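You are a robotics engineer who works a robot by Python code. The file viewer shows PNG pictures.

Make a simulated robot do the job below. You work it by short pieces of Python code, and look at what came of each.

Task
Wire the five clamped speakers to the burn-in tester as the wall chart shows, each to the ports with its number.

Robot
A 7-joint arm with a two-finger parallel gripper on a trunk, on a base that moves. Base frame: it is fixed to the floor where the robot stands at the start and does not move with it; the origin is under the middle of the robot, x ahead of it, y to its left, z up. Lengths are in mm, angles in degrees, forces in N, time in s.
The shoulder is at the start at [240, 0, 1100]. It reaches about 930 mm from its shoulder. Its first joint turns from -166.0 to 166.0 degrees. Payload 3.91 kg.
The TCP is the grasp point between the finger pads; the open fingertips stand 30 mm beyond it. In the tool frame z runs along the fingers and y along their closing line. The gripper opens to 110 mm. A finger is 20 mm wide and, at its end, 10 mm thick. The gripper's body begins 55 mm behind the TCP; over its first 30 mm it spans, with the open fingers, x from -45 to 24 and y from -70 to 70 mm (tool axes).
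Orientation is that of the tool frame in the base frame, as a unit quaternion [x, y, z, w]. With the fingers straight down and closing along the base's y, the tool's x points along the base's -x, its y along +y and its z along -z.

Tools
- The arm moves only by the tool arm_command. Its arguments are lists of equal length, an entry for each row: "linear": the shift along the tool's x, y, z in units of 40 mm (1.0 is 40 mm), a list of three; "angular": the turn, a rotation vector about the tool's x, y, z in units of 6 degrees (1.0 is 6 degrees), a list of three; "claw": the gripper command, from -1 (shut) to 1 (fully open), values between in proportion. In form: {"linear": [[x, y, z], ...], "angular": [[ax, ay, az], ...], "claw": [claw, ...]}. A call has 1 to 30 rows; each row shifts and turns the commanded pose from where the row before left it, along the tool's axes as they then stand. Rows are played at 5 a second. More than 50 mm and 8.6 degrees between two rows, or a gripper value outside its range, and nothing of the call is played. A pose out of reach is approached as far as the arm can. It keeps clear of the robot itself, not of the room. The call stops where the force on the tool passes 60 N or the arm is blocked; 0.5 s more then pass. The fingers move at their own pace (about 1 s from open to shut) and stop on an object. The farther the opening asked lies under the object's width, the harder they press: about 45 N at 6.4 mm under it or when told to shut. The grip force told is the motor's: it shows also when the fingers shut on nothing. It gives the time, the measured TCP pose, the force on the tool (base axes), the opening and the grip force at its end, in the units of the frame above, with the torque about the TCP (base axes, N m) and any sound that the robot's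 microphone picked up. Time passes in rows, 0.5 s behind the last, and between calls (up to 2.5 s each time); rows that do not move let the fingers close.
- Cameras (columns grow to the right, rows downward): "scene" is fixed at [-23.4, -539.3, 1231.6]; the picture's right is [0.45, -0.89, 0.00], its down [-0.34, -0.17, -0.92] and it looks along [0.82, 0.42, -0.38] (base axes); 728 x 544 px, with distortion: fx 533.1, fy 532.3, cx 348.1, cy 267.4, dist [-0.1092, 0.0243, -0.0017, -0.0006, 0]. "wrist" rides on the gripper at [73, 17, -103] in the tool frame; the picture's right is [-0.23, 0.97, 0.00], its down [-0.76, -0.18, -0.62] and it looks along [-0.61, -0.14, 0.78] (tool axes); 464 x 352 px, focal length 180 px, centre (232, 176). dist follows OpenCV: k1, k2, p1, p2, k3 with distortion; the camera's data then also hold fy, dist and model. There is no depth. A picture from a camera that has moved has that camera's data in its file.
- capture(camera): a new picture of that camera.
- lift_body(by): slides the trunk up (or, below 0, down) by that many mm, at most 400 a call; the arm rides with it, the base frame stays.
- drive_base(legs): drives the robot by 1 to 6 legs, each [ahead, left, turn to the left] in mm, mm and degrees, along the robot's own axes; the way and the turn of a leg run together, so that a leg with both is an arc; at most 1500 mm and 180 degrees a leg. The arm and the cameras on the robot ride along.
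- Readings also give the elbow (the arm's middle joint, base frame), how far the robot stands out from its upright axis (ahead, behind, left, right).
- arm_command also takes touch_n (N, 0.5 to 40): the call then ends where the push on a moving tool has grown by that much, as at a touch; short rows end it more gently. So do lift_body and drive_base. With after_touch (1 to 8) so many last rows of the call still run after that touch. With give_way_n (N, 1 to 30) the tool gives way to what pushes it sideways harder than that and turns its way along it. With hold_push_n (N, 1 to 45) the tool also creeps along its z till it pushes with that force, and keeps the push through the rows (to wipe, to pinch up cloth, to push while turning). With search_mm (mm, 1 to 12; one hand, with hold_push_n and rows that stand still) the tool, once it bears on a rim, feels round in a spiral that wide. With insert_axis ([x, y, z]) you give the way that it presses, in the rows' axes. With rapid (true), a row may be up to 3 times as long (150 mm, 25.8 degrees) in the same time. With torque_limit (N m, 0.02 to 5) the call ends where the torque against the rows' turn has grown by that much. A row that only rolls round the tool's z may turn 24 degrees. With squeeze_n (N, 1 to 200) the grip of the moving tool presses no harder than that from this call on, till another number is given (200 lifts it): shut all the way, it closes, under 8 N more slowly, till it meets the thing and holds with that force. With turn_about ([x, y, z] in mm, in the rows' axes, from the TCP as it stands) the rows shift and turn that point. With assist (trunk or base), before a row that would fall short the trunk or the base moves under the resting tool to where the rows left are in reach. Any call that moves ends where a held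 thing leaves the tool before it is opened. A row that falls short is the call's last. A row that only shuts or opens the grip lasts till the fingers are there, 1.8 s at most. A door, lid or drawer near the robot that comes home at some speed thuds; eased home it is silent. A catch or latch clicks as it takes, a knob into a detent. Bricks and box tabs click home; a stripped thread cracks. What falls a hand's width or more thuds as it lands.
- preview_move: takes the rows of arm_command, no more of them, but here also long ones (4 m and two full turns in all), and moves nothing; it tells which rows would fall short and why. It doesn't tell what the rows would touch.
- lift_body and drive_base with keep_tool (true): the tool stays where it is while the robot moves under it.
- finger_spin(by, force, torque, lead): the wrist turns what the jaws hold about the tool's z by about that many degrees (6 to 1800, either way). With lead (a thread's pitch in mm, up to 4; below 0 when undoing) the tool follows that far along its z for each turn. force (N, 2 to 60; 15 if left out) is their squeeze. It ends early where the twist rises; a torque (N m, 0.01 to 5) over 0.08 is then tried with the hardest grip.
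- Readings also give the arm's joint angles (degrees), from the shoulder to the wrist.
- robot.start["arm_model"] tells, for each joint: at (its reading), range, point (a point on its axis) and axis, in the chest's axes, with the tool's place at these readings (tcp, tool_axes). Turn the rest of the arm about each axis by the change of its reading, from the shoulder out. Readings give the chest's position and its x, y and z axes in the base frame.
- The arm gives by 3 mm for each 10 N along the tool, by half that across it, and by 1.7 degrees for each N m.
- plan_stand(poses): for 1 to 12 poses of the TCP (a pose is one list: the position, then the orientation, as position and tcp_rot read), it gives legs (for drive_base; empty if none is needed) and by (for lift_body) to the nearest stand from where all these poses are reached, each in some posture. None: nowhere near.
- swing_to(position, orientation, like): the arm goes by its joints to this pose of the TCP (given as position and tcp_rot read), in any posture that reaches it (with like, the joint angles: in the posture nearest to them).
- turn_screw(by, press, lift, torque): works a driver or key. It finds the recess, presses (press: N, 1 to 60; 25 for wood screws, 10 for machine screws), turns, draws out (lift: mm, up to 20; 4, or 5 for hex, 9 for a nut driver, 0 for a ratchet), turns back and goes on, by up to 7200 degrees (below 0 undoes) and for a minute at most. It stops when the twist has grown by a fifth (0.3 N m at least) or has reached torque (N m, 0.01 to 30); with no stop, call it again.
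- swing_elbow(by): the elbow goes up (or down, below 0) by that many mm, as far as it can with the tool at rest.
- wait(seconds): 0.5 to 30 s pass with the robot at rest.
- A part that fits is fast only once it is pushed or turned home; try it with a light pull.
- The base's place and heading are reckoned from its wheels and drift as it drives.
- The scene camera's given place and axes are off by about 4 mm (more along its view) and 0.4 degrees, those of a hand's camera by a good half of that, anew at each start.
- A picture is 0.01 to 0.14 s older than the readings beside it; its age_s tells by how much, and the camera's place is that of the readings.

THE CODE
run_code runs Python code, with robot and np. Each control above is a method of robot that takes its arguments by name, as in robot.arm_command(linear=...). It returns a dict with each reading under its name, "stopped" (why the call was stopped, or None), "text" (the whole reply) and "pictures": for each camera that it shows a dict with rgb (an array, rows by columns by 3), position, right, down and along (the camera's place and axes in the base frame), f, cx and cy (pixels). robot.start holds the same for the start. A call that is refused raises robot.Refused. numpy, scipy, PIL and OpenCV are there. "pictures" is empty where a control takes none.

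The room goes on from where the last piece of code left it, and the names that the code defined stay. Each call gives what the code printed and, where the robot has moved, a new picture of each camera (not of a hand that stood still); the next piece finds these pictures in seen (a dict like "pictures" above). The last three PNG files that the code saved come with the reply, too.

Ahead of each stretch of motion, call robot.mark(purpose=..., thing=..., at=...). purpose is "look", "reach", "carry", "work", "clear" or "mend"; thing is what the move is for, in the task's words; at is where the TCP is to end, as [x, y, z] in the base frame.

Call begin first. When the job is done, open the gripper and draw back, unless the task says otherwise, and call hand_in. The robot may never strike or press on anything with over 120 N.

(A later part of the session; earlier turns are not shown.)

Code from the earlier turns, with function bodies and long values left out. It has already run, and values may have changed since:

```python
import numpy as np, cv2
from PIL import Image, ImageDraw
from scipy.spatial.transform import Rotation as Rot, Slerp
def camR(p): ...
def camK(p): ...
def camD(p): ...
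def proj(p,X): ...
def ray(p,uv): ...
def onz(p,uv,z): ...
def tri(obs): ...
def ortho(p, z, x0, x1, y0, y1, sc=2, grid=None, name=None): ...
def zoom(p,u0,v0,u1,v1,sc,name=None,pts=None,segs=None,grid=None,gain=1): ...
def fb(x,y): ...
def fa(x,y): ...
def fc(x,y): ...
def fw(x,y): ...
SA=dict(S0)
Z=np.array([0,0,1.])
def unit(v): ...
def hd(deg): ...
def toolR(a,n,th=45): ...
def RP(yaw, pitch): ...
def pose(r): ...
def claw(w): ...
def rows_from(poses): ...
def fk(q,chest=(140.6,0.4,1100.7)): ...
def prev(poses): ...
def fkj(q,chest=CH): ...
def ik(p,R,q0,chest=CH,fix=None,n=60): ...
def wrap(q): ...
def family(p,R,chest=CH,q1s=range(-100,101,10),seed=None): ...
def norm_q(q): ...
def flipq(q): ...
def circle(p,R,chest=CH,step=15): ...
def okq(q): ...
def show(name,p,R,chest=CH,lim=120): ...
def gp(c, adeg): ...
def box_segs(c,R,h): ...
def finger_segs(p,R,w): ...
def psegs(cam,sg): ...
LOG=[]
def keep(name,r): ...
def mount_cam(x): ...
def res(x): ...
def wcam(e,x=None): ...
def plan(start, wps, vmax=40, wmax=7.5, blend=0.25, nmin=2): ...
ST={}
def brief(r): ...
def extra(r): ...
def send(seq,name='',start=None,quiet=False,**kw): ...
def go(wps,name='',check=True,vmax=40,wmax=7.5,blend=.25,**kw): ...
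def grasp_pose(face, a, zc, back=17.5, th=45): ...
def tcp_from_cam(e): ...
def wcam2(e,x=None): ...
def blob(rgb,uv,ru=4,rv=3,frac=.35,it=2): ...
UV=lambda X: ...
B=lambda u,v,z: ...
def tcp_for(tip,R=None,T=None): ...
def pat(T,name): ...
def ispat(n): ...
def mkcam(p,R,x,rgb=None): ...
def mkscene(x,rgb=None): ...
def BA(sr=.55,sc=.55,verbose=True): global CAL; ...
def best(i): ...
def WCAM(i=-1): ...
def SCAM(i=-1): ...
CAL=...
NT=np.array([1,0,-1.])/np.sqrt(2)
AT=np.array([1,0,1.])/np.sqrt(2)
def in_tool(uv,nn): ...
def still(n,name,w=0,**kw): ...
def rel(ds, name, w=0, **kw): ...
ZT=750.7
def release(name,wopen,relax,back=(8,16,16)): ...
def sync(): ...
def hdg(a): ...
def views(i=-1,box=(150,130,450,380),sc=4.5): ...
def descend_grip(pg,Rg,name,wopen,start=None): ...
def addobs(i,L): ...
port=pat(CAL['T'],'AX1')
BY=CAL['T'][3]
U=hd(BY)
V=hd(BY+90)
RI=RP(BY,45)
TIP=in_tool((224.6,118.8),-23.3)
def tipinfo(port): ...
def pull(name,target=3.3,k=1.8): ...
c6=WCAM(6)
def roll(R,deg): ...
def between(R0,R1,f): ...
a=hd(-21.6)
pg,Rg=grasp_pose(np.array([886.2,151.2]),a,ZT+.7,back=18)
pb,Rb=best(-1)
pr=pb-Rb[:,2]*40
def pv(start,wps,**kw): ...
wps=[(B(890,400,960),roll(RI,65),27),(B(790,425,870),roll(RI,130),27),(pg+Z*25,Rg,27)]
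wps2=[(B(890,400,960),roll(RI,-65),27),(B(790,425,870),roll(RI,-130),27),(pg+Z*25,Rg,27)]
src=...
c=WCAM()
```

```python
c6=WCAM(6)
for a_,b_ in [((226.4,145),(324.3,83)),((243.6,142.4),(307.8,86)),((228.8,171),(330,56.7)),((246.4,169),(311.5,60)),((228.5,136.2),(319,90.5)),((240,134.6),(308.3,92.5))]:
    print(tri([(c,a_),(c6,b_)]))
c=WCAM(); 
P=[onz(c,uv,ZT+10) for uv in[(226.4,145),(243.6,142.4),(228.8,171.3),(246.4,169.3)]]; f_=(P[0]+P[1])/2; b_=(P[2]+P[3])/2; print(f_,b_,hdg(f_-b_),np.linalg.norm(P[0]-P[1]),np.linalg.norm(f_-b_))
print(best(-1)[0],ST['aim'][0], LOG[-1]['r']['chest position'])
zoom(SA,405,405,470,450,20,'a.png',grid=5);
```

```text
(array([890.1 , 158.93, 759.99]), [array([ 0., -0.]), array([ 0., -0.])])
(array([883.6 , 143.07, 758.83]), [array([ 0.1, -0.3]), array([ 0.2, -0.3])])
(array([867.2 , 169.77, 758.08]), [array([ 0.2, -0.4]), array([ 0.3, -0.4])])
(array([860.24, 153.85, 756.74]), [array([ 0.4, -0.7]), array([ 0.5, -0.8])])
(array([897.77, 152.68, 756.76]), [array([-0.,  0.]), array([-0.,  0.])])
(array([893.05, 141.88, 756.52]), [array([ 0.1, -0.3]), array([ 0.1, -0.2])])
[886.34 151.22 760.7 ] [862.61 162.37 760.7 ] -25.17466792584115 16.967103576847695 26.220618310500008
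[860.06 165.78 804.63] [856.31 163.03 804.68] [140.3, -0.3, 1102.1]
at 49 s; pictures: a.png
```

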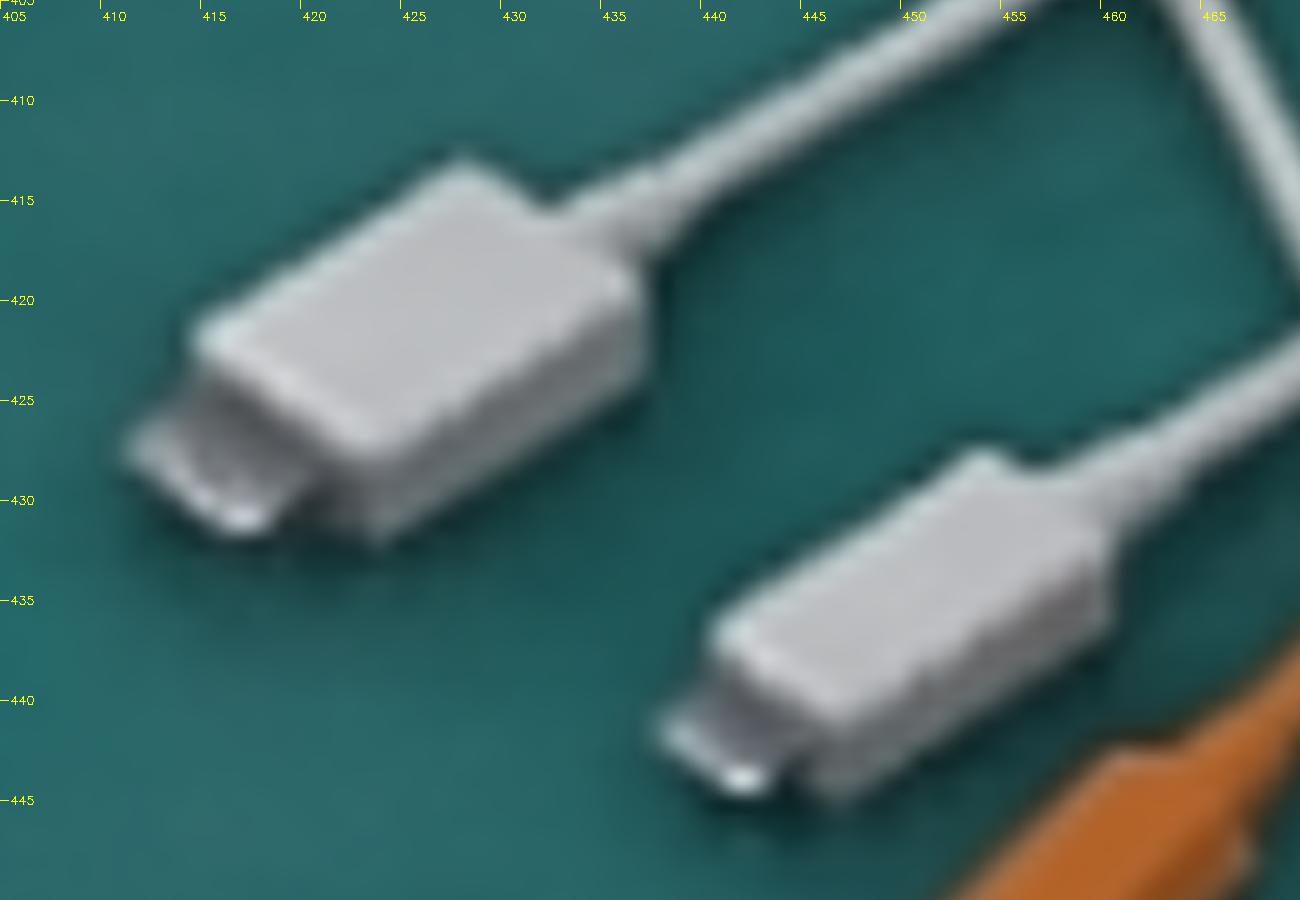

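```python
cen=(f_+b_)/2; a=hd(-21.5); pg,Rg=grasp_pose(cen+a*13,a,ZT+.1,back=17.5)
pb,Rb=best(-1)
r=send([(pg+Z*20+(pb-pg-Z*25)*.4,Rg,27),(pg+Z*14,Rg,27),(pg+Z*11,Rg,27)],'midW1A',start=(pb,Rb,27))
c=WCAM(); print(best(-1)[0]-pg); zoom(c,195,100,295,200,10,'c.png',grid=5);
```

```text
midW1A 3 rows t 49.5 p [857.0, 161.7, 789.4] F [0.3, 0.3, 0.8] T [0.01, 0.02, 0.0] w 26.3 gf 0 q [-65, 94, 119, 91, -87, -16, 172] stop None | joints allow a turn about the tool's z of: [0.0, -360.0]
    err [-0.13 -1.93 -0.68] [ 0.   -0.03 -0.21]
[ 0.33 -1.63 10.58]
at 50 s; pictures: scene, wrist, c.png
```

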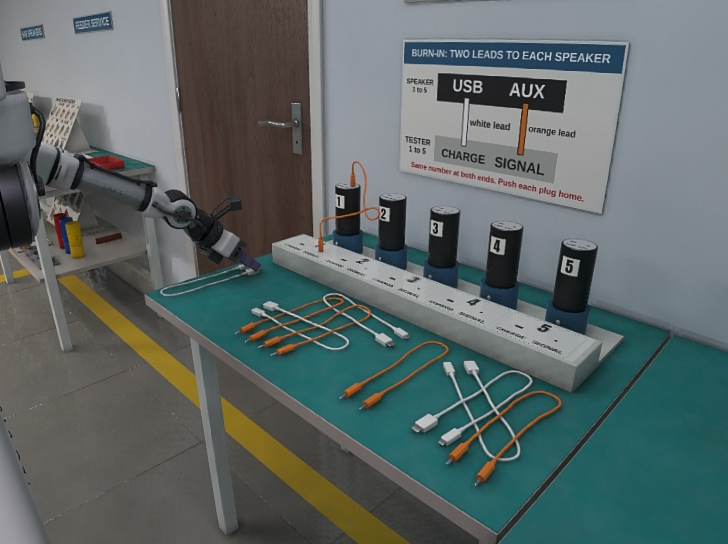

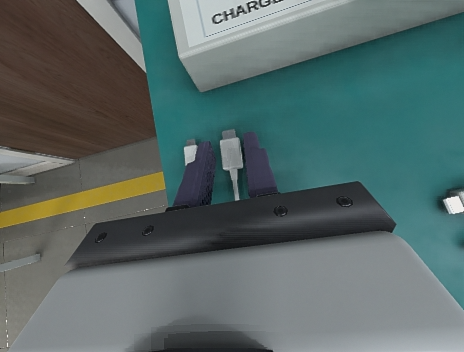

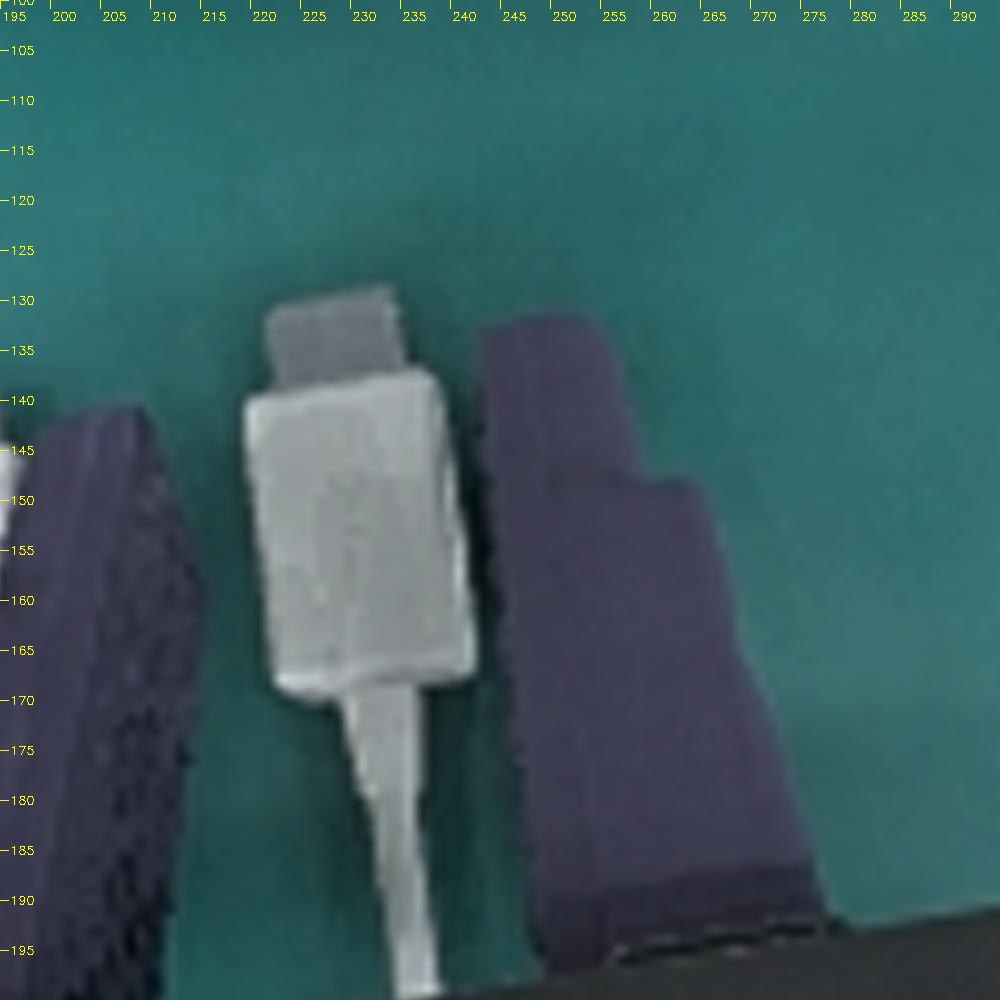

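```python
P=[onz(c,uv,ZT+8.5) for uv in[(219.3,139.7),(238.6,136.6),(222.4,168.7),(242.7,166.7)]]; f_=(P[0]+P[1])/2; b_=(P[2]+P[3])/2; print(f_,b_,hdg(f_-b_),np.linalg.norm(P[0]-P[1]),np.linalg.norm(f_-b_))
cen=(f_+b_)/2; pg,Rg=grasp_pose(cen+a*13,a,ZT+.1,back=17.5); pb,Rb=best(-1); print(pb-pg)
r=send([(pg+Z*6,Rg,27),(pg+Z*2,Rg,27),(pg,Rg,27),(pg,Rg,0),(pg,Rg,0)],'gripW1A',start=(pb,Rb,27))
pb,Rb=best(-1); print('corner z',(pb+Rb@np.array([-10,0,30]))[2]-ZT)
c=WCAM(); zoom(c,195,100,295,200,10,'c.png',grid=5);
```

```text
[886.68 149.81 759.2 ] [861.92 160.9  759.2 ] -24.122369672307563 17.764608908825625 27.134454681422323
[ 0.51 -0.19 10.58]
gripW1A 5 rows t 51.4 p [856.9, 163.3, 779.5] F [0.1, 0.4, -0.5] T [-0.01, 0.01, -0.01] w 16.7 gf 45 q [-64, 93, 120, 90, -84, -15, 169] stop None | mean force: [0.25, 0.08, 0.15] | joints allow a turn about the tool's z of: [0.0, -360.0]
    err [-0.05  1.11  0.42] [0.11 0.03 0.47]
corner z 0.3053249449332043
at 51 s; pictures: scene, wrist, c.png
```

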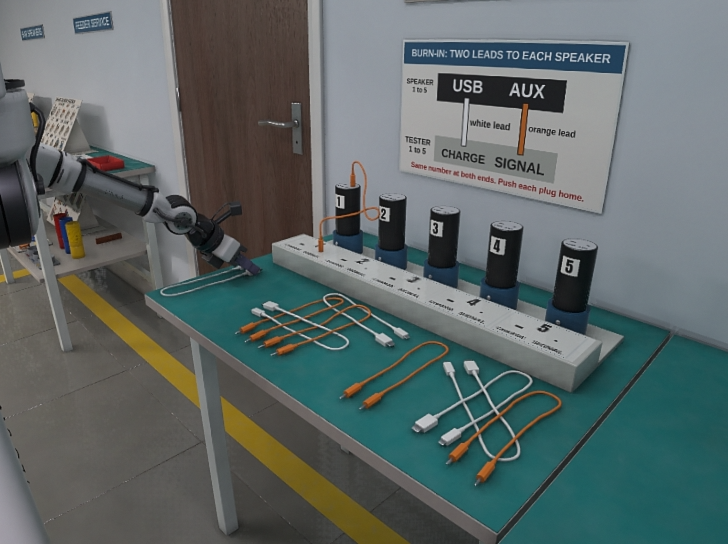

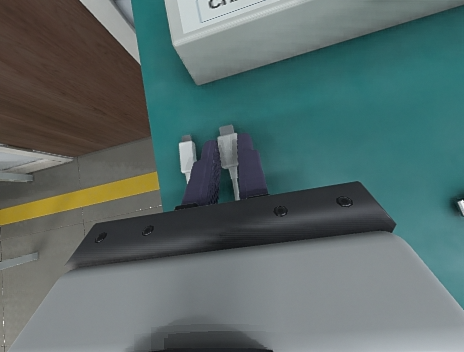

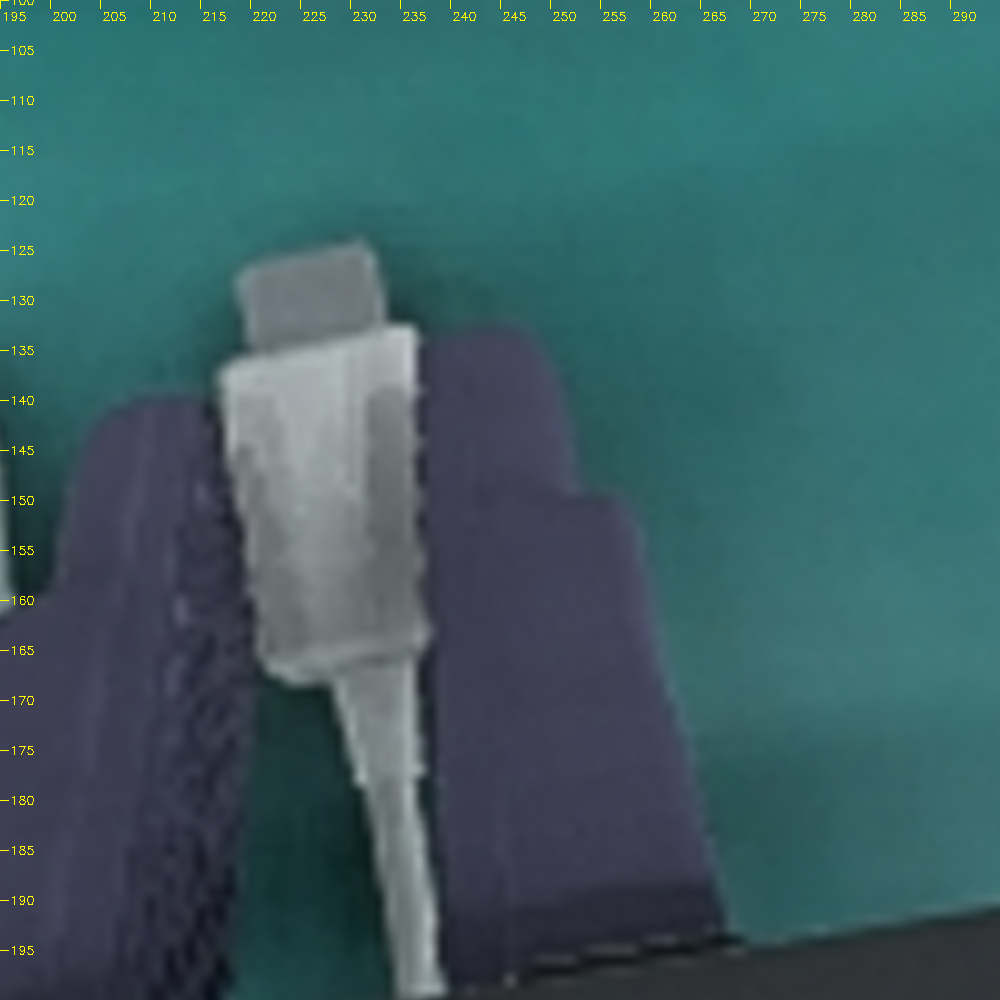

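```python
TIP=in_tool((225.05,125.2),-22.1)-2.25*NT; print(TIP,TIP@AT,in_tool((226.7,134.3),-20)@AT, in_tool((218.3,126.7),-22.1),in_tool((231.8,123.7),-22.1))
port=pat(CAL['T'],'CH1')
robot.mark(purpose='carry',thing='white lead big plug to tester CHARGE 1',at=tcp_for(port+Z*10).round(1).tolist())
sync(); p,R,w=ST['cur']
wps=[(p+Z*40,roll(R,-12),0),(B(790,412,868),roll(RI,100),0),(tcp_for(port+Z*26-U*14),roll(RI,12),0),(tcp_for(port+Z*12),RI,0)]
r=go(wps,'aboveCH1',wmax=8.2); tipinfo(port)
views(); c=WCAM(); pb,Rb=best(-1); zoom(c,185,80,275,170,11,'c.png',grid=5,pts=[proj(c,port),proj(c,pb+Rb@TIP)]);
```

```text
[11.67  0.16 46.11] 40.857514990152396 31.813058092917956 [13.27 -5.88 44.53] [13.25  6.13 44.51]
aboveCH1 25 rows t 56.6 p [950.5, 89.4, 850.9] F [0.3, -0.3, -0.8] T [0.0, 0.01, 0.01] w 16.7 gf 45 q [-54, 82, 96, 80, -74, -37, -13] stop None | joints allow a turn about the tool's z of: [190.0, -180.0]
    err [-0.09 -1.29 -1.29] [-0.07 -0.68 -0.33]
   tip-port [-0.17 -1.04 11.  ] rot [-0.16 -0.58 -0.33]
at 57 s; pictures: scene, wrist, a.png, b.png, c.png
```

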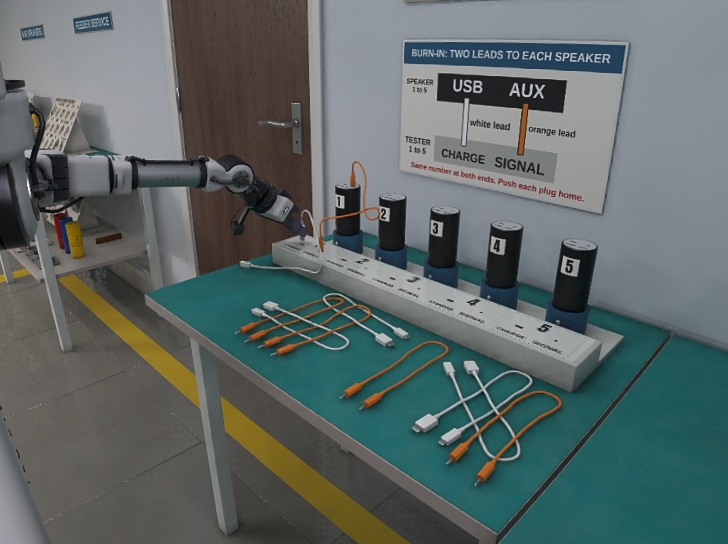

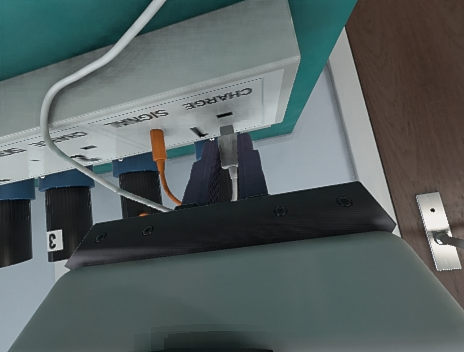

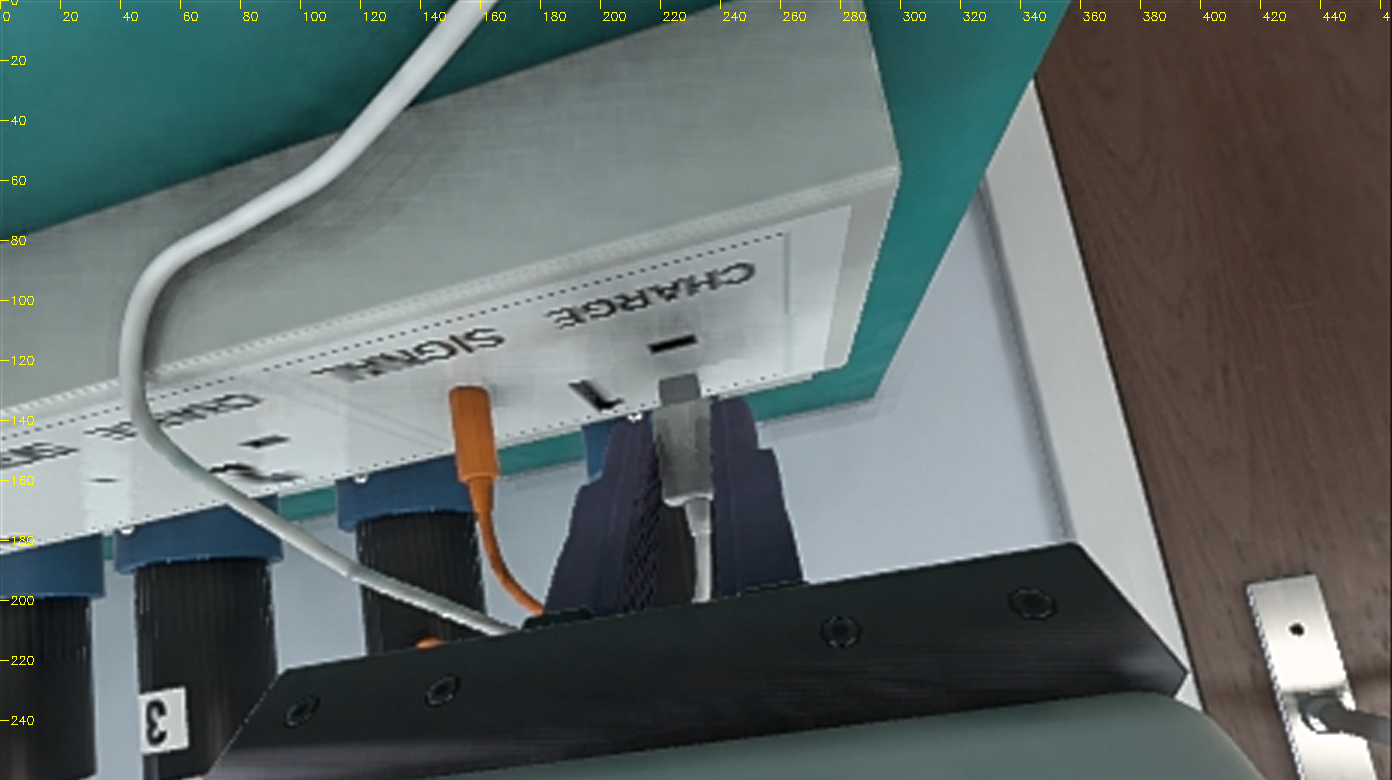

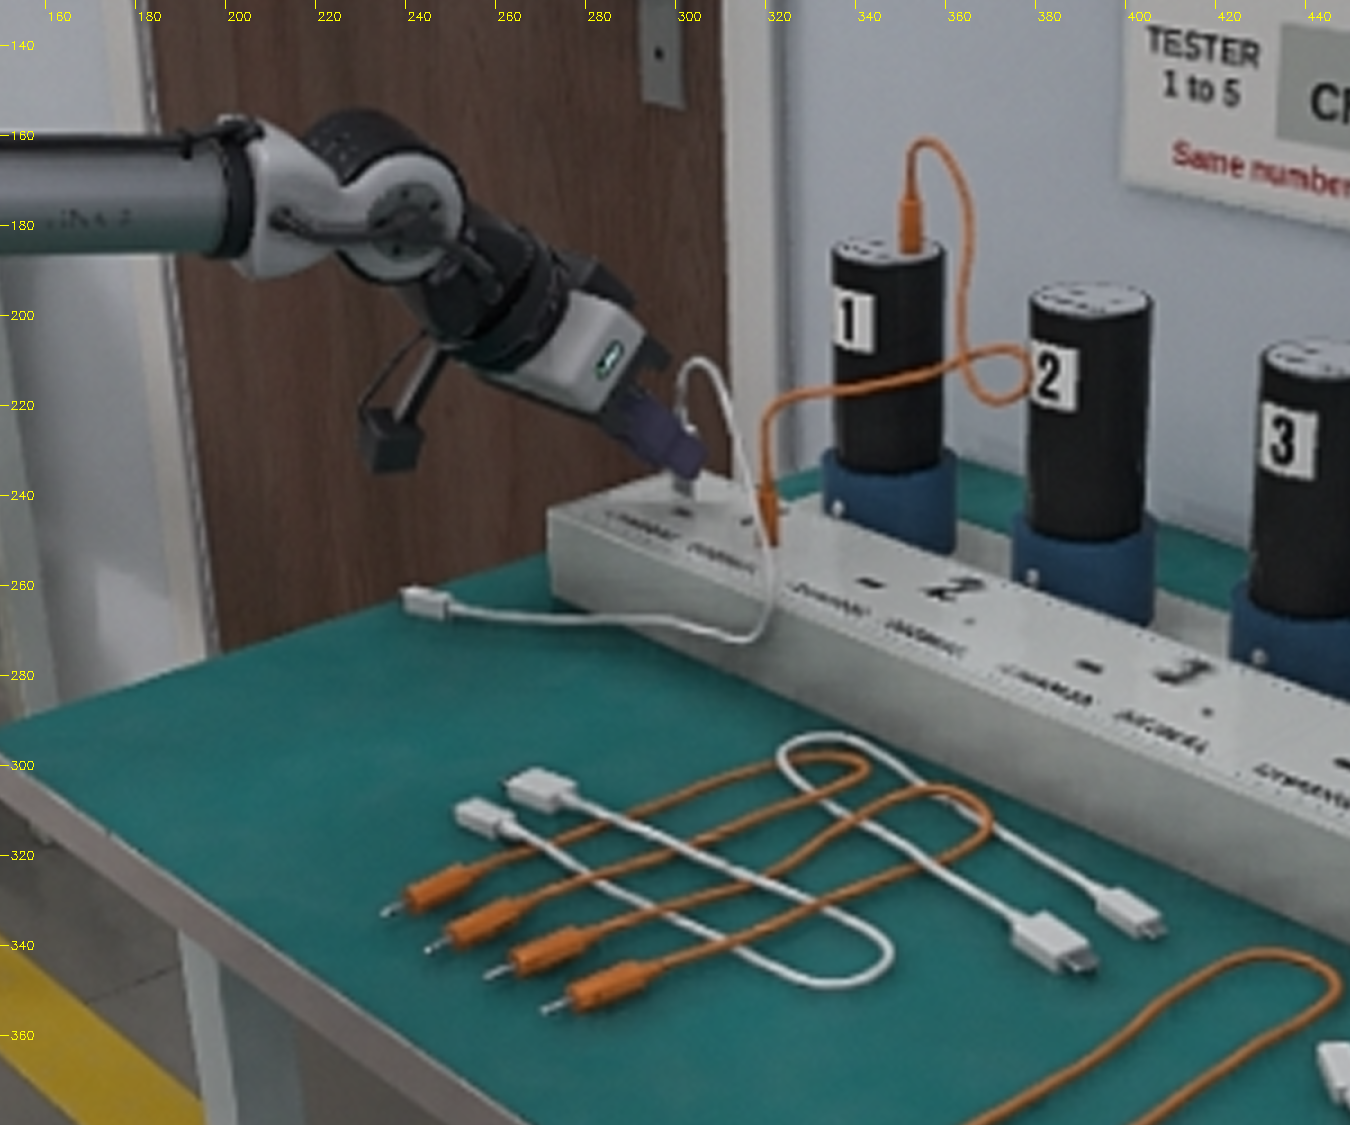

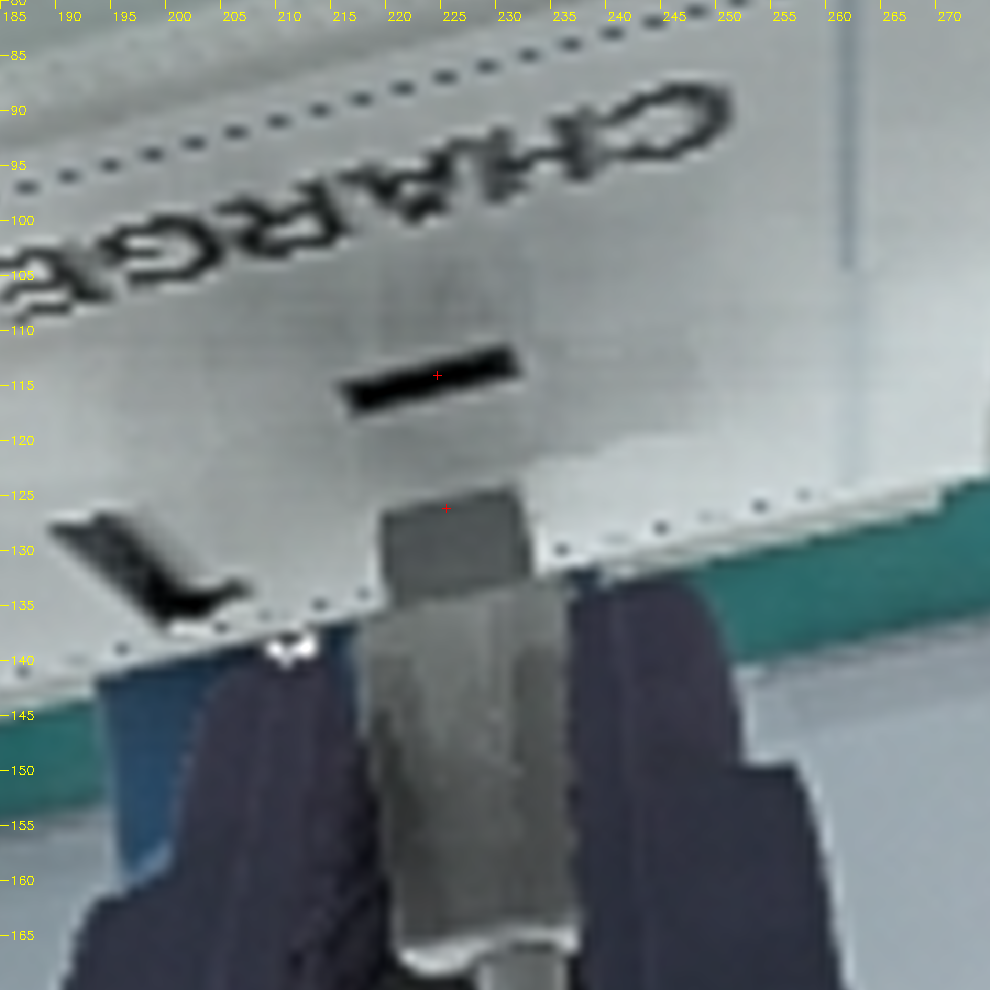

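```python
addobs(-1,[('CH1',(224.2,114.5),11,5),('CH2',(88.5,147),10,4),('SG2',(34.5,160),6,2)])
o=BA()
def refresh():
    global BY,U,V,RI
    BY=CAL['T'][3]; U=hd(BY); V=hd(BY+90); RI=RP(BY,45)
refresh(); port=pat(CAL['T'],'CH1')
TIP=in_tool((225.6,125.2),-22.1)-2.25*NT
tipinfo(port)
def enter(port,name,depth=6,off=np.zeros(3),touch=4,Rr=None):
    pb,Rb=best(-1); h=(pb+Rb@TIP-port)[2]; Rr=RI if Rr is None else Rr
    dzs=[d for d in (14,10,7,4.5,3,1.8,.6) if d<h-2]+list(np.arange(-.6,-depth-.1,-1.35))
    r=send([(tcp_for(port+off+Z*dz,Rr),Rr,0) for dz in dzs],name,start=(pb,Rb,0),touch_n=touch); return tipinfo(port)
def close_view(name='c.png',port=None):
    c=WCAM(); pb,Rb=best(-1); zoom(c,185,90,275,175,9,name,grid=5,pts=[proj(c,port),proj(c,pb+Rb@TIP)] if port is not None else None)
robot.mark(purpose='work',thing='push big USB plug home in CHARGE 1',at=tcp_for(port-Z*9).round(1).tolist())
d=enter(port,'insCH1'); close_view(port=port)
```

```text
s CH1(0.1,0.1) SG1(-0.0,-0.1) CH2(-0.0,0.1) SG2(0.0,0.0) CH3(0.2,0.1) SG3(0.0,-0.0) CH4(0.2,0.1) SG4(0.0,-0.0) CH5(-0.0,0.0) SG5(-0.1,-0.1) o1a(-0.6,-0.1) o1b(-0.4,-0.2) o2a(0.4,-0.2) o2b(0.1,0.0) o3a(0.0,-0.0) o3b(-0.2,-0.0) o4a(-0.2,0.2) UC5(-0.2,0.0) AX5(-0.1,-0.2) UC4(0.8,0.0) UC3(-0.5,-0.2)
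15 UC1(0.1,-0.2) AX1(0.0,-0.2) UC2(-0.0,-0.1) AX2(-0.1,0.0) UC3(0.0,0.0) UC4(0.1,0.1)
17 UC1(-0.2,0.0) AX1(-0.3,-0.0) UC2(-0.0,0.1) AX2(0.3,0.0)
25 CH1(-0.0,0.1) CH2(0.3,-0.1) SG2(-0.2,-0.1)
cost 51.2 mx [ 0.34  2.74 -0.6  -0.14  0.06 -0.12 -0.22 -0.22 -0.06] sx [ 0.12  1.11  0.96 -0.43  0.23  0.17] 
T [973.32  82.78 799.69 -18.7  139.89  65.8  121.73 125.1   33.26  26.98] sd [0.69 0.43 0.49 0.11 0.27 0.21 0.47 0.37 0.4  0.27] 
off [ 1.11  0.41 -1.42 -0.04 -0.06  0.03] mx sd [0.43 0.39 0.54 0.14 0.09 0.07]
   tip-port [ 0.32  0.11 10.54] rot [-0.09 -0.61 -0.38]
insCH1 10 rows t 58.8 p [949.6, 89.9, 838.5] F [1.1, 0.3, 3.6] T [-0.02, -0.1, -0.03] w 16.7 gf 45 q [-54, 81, 97, 79, -72, -37, -13] stop None | joints allow a turn about the tool's z of: [190.0, -180.0]
    err [-0.45 -0.09  4.06] [-0.01 -0.17  0.01]
   tip-port [-0.56  0.42 -1.75] rot [-0.04 -0.12  0.02]
at 59 s; pictures: scene, wrist, c.png
```

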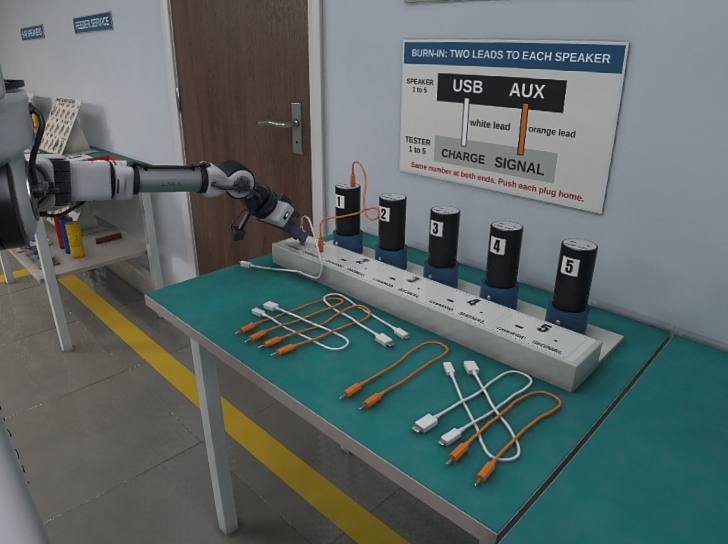

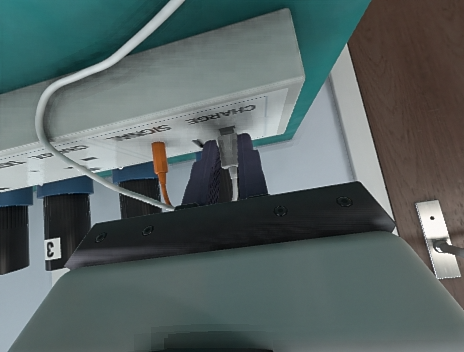

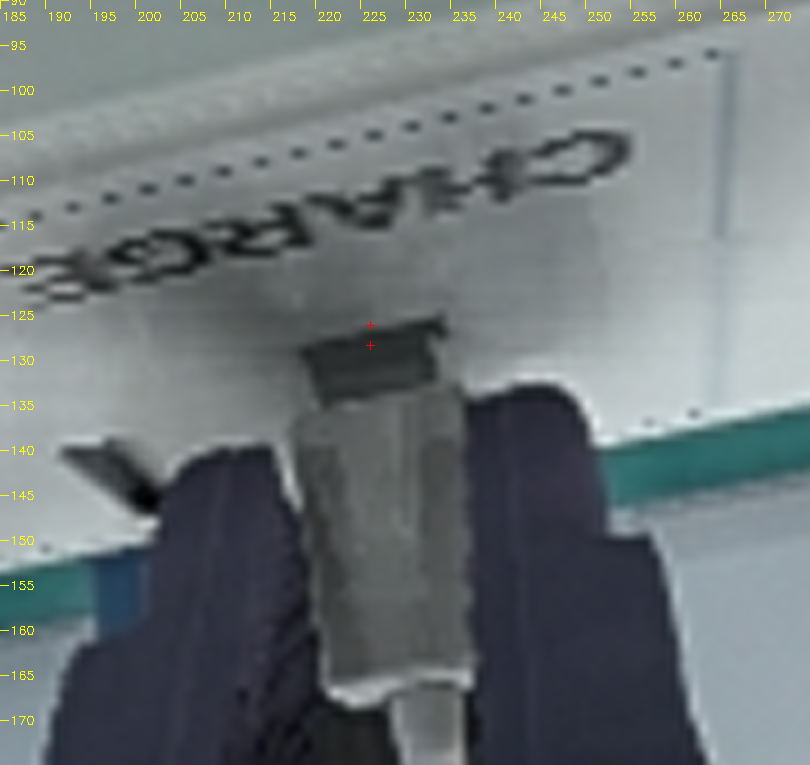

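```python
r=still(7,'pushCH1',hold_push_n=18,insert_axis=AT.tolist()); tipinfo(port); close_view(port=port)
```

```text
pushCH1 t 60.4 p [948.5, 89.6, 833.1] F [1.3, 1.2, 18.2] T [-0.13, -0.35, 0.04] w 16.7 gf 45 q [-54, 79, 97, 79, -71, -36, -13] stop None | mean force: [0.47, 0.24, 10.87] | joints allow a turn about the tool's z of: [190.0, -180.0] | heard: snap
   tip-port [ 0.1  -0.06 -6.88] rot [-0.28 -0.95  0.04]
at 60 s; pictures: scene, wrist, c.png
```

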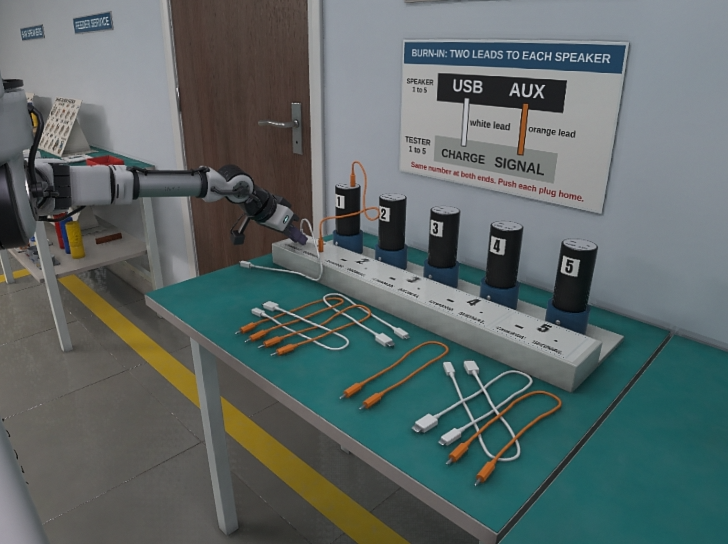

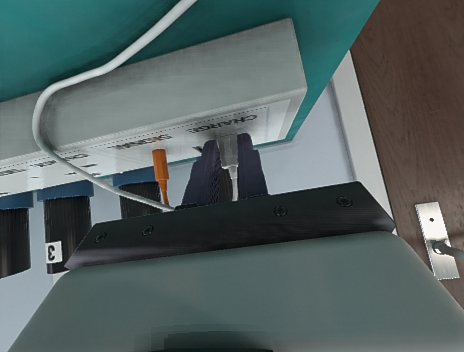

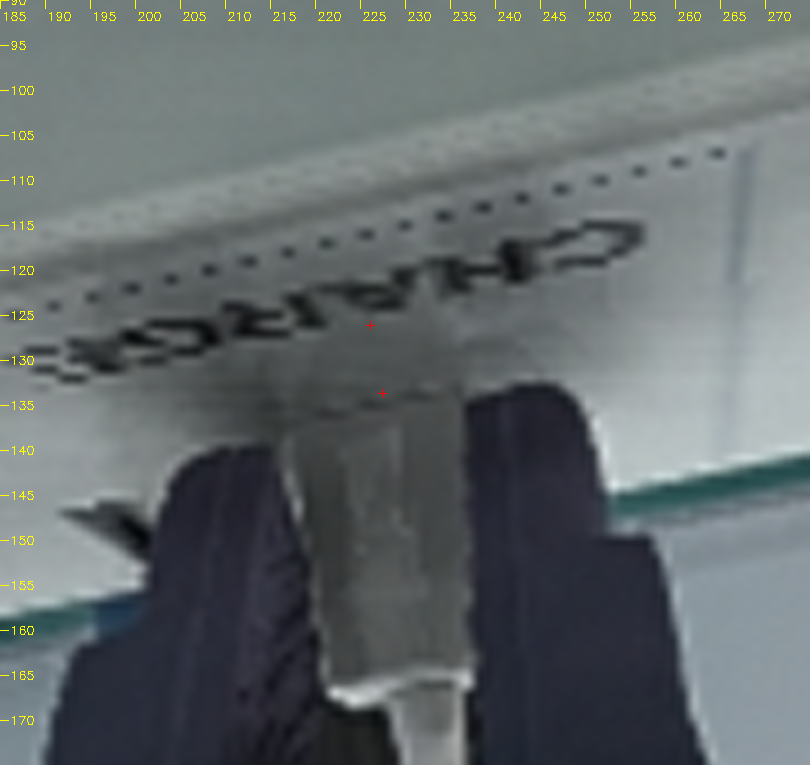

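```python
def orthoB(cam,z,u0,u1,v0,v1,sc=4):
    us=np.arange(u1,u0,-1/sc); vs=np.arange(v1,v0,-1/sc); Uu,Vv=np.meshgrid(us,vs,indexing='ij')
    uv=proj(cam,Uu[...,None]*U+Vv[...,None]*V+Z*z).astype(np.float32); return cv2.remap(cam['rgb'],uv[...,0],uv[...,1],cv2.INTER_CUBIC)
def plane_shift(i,iref,z,box):
    A=orthoB(WCAM(iref),z,*box).astype(np.float32).mean(2); m=8
    Bb=orthoB(WCAM(i),z,box[0]-m,box[1]+m,box[2]-m,box[3]+m).astype(np.float32).mean(2)
    hp=lambda x:x-cv2.GaussianBlur(x,(0,0),12)
    M=cv2.matchTemplate(hp(Bb),hp(A),cv2.TM_CCOEFF_NORMED); k=np.unravel_index(M.argmax(),M.shape)
    return -(k[0]/4-m),-(k[1]/4-m),M.max()
pu=UV(port)
for i_ in (26,27):
    du,dv_,q=plane_shift(i_,25,port[2],(pu[0]-45,pu[0]-12,pu[1]-90,pu[1]+35)); c=WCAM(i_); pb,Rb=best(i_); d=UV(pb+Rb@TIP-port)
    sl=(c['position'][2]-port[2])/(pu[0]-28-c['position']@U)
    print(i_,du,dv_,q,'tip',d,'slope',sl,'z if u=0:',d[2]+(du-d[0])*sl)
r=pull('pullCH1'); tipinfo(port); close_view(port=port)
zoom(LOG[-1]['s'],225,205,345,295,11,'a.png',grid=10);
```

```text
26 -0.5 0.5 0.80175257 tip [-0.56  0.42 -1.75] slope 0.4915133755221116 z if u=0: -1.7263436724828363
27 3.75 -1.5 0.55276126 tip [ 0.1  -0.06 -6.88] slope 0.4303760365012045 z if u=0: -5.308849278568154
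pullCH1 t 61.5 p [950.8, 90.0, 832.4] F [2.9, 1.0, -0.5] T [-0.03, -0.13, 0.05] w 16.7 gf 44 q [-53, 80, 96, 79, -72, -38, -13] stop None | mean force: [3.27, 1.22, -1.25] | joints allow a turn about the tool's z of: [190.0, -180.0]
   tip-port [-0.21  0.2  -7.98] rot [0.06 0.13 0.16]
at 62 s; pictures: scene, wrist, c.png, a.png
```

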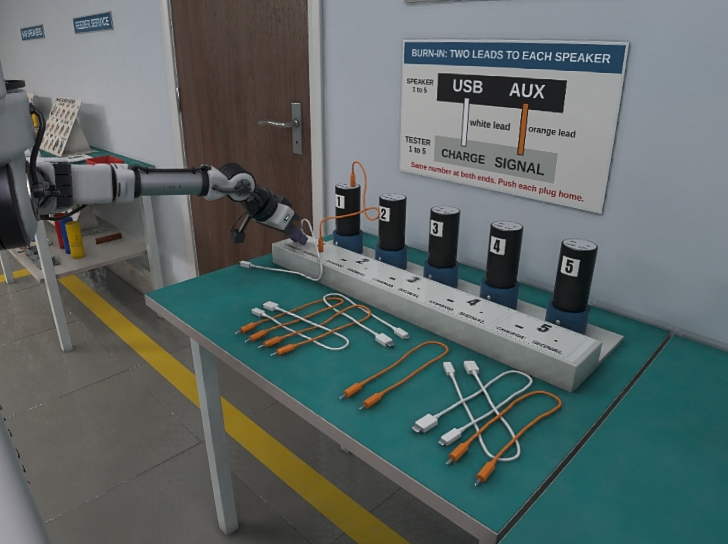

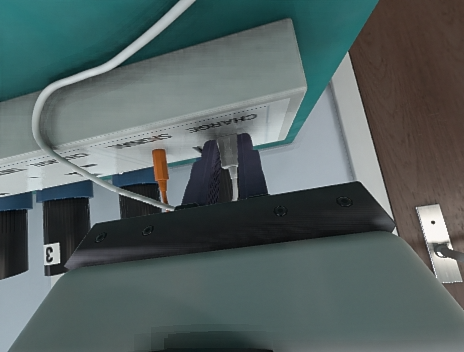

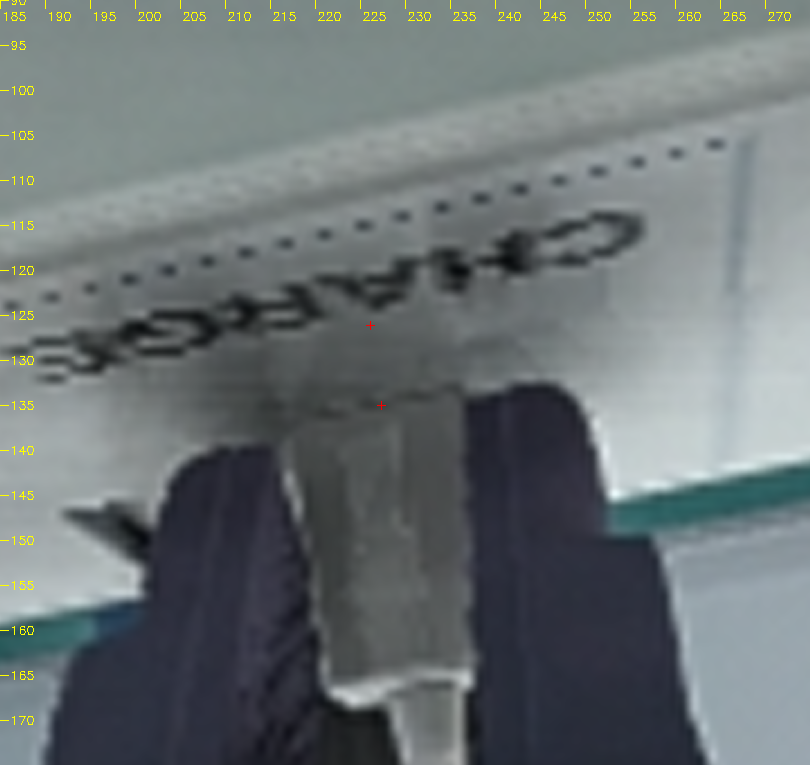

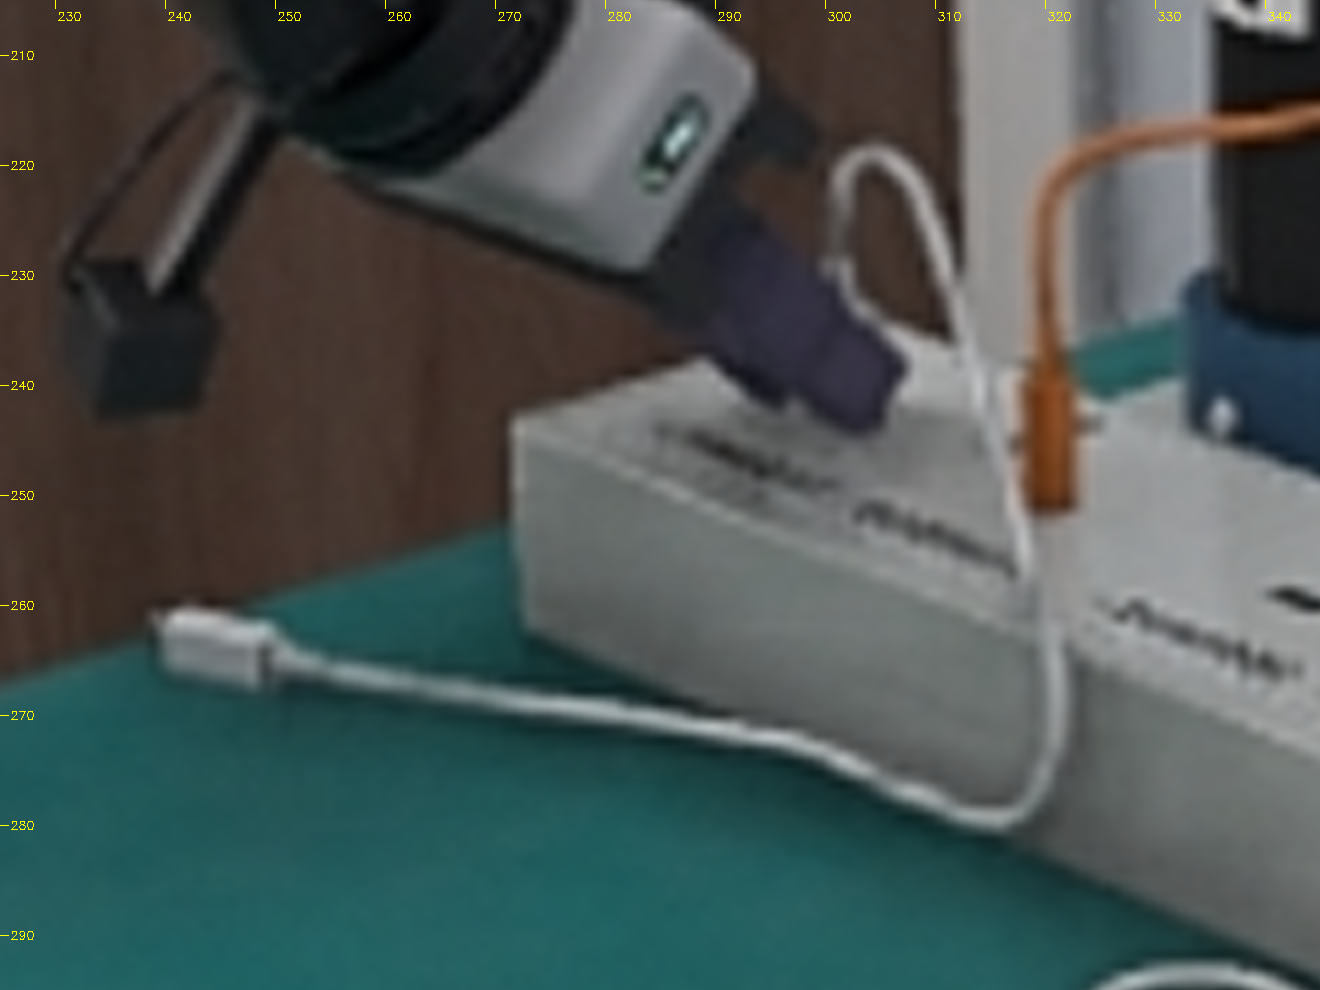

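```python
r=rel([-AT*1.3-NT*.6,AT*0,AT*0],'pullCH1'); tipinfo(port)
sc_=SCAM()
zoom(sc_,230,252,270,276,30,'a.png',grid=5);
for uv in[(239.5,263.5),(249.5,265.3),(254,265.8),(270,268.5),(297,272.5),(315,280)]: print(UV(onz(sc_,uv,ZT+3.5)),onz(sc_,uv,ZT+3.5))
print(UV(onz(sc_,(250,259.7),ZT)),UV(onz(sc_,(225,267),ZT)))
```

```text
pullCH1 t 62.2 p [951.0, 90.0, 832.5] F [0.2, -0.3, -2.7] T [-0.05, -0.01, 0.04] w 16.7 gf 45 q [-53, 80, 96, 78, -72, -38, -13] stop None | mean force: [1.34, 0.07, -1.76] | joints allow a turn about the tool's z of: [190.0, -180.0]
   tip-port [ 0.03  0.29 -7.32] rot [0.09 0.46 0.07]
[783.   486.97 754.2 ] [897.78 210.28 754.2 ]
[793.44 461.01 754.2 ] [899.35 182.34 754.2 ]
[799.18 451.03 754.2 ] [901.59 171.04 754.2 ]
[816.   411.56 754.2 ] [904.87 128.26 754.2 ]
[845.38 349.69 754.2 ] [912.86  60.24 754.2 ]
[846.85 289.92 754.2 ] [895.1    3.15 754.2 ]
[819.53 496.6  750.7 ] [751.   500.36 750.7 ]
at 62 s; pictures: scene, wrist, a.png
```

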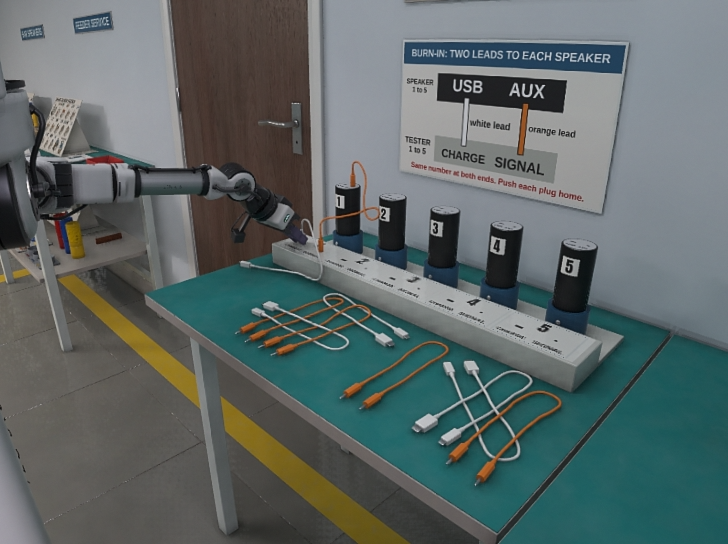

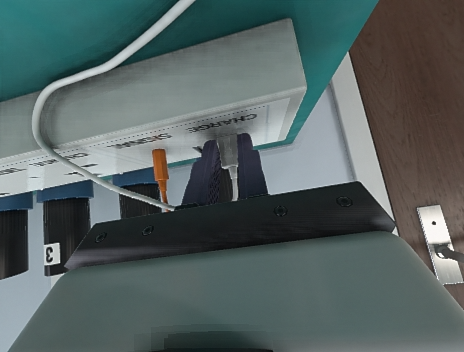

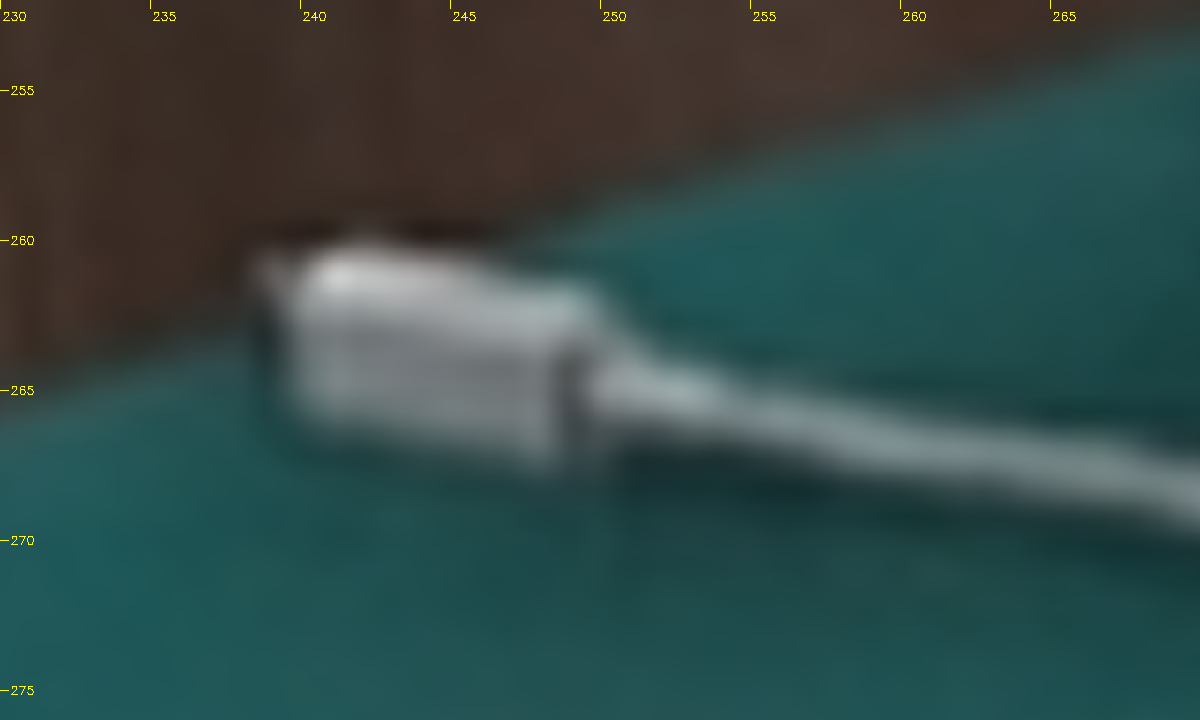

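```python
print('tester corner',UV(onz(WCAM(25),(299.7,56),799.5)),UV(onz(WCAM(6),(338,143),799.5)),UV(onz(WCAM(25),(282,122.5),799.5)),UV(onz(SCAM(0),fa(1305,785),799.5)),UV(onz(SCAM(0),fa(1408,690),799.5)))
print('wall',UV(onz(WCAM(15),(326,93),ZT)),UV(onz(WCAM(15),(225,116.5),ZT)))
print('edge',UV(onz(WCAM(1),(365,79.5),ZT)),UV(onz(WCAM(1),(100,164),ZT)))
# gripper outline in the scene picture
e_=LOG[11]; 
def gboxes(w): return [((0,s*(w/2+5),15),(10,5,15)) for s in(-1,1)]+[((0,s*(w/2+9),-25),(10,9,30)) for s in(-1,1)]+[((0,0,-80),(24,68,25)),((-34,0,-85),(11,32,30)),((0,0,-180),(45,45,75)),((80,19,-113),(20,20,20))]
ims=[]
for i_,box in((22,(170,170,290,290)),(28,(205,150,325,270))):
    pb,Rb=best(i_); sg=[]
    for c_,h_ in gboxes(LOG[i_]['r']['gripper_width']): sg+=box_segs(pb+Rb@np.array(c_,float),Rb,np.array(h_,float))
    ims.append(zoom(SCAM(i_),*box,7,segs=psegs(SCAM(i_),sg),gain=1.5))
Image.fromarray(np.hstack(ims)).save('a.png')
ims=[]
for i_,box in((13,(200,170,320,290)),(15,(280,65,400,185))):
    pb,Rb=best(i_); sg=[]
    for c_,h_ in gboxes(LOG[i_]['r']['gripper_width']): sg+=box_segs(pb+Rb@np.array(c_,float),Rb,np.array(h_,float))
    ims.append(zoom(SCAM(i_),*box,7,segs=psegs(SCAM(i_),sg),gain=1.5))
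Image.fromarray(np.hstack(ims)).save('b.png')
```

```text
tester corner [846.48 445.26 799.5 ] [849.25 445.05 799.5 ] [947.94 446.52 799.5 ] [ 846.84 -291.26  799.5 ] [ 942.66 -292.71  799.5 ]
wall [1168.23  498.91  750.7 ] [1167.3   260.62  750.7 ]
edge [550.37 498.9  750.7 ] [543.89  72.95 750.7 ]
at 62 s; pictures: a.png, b.png
```

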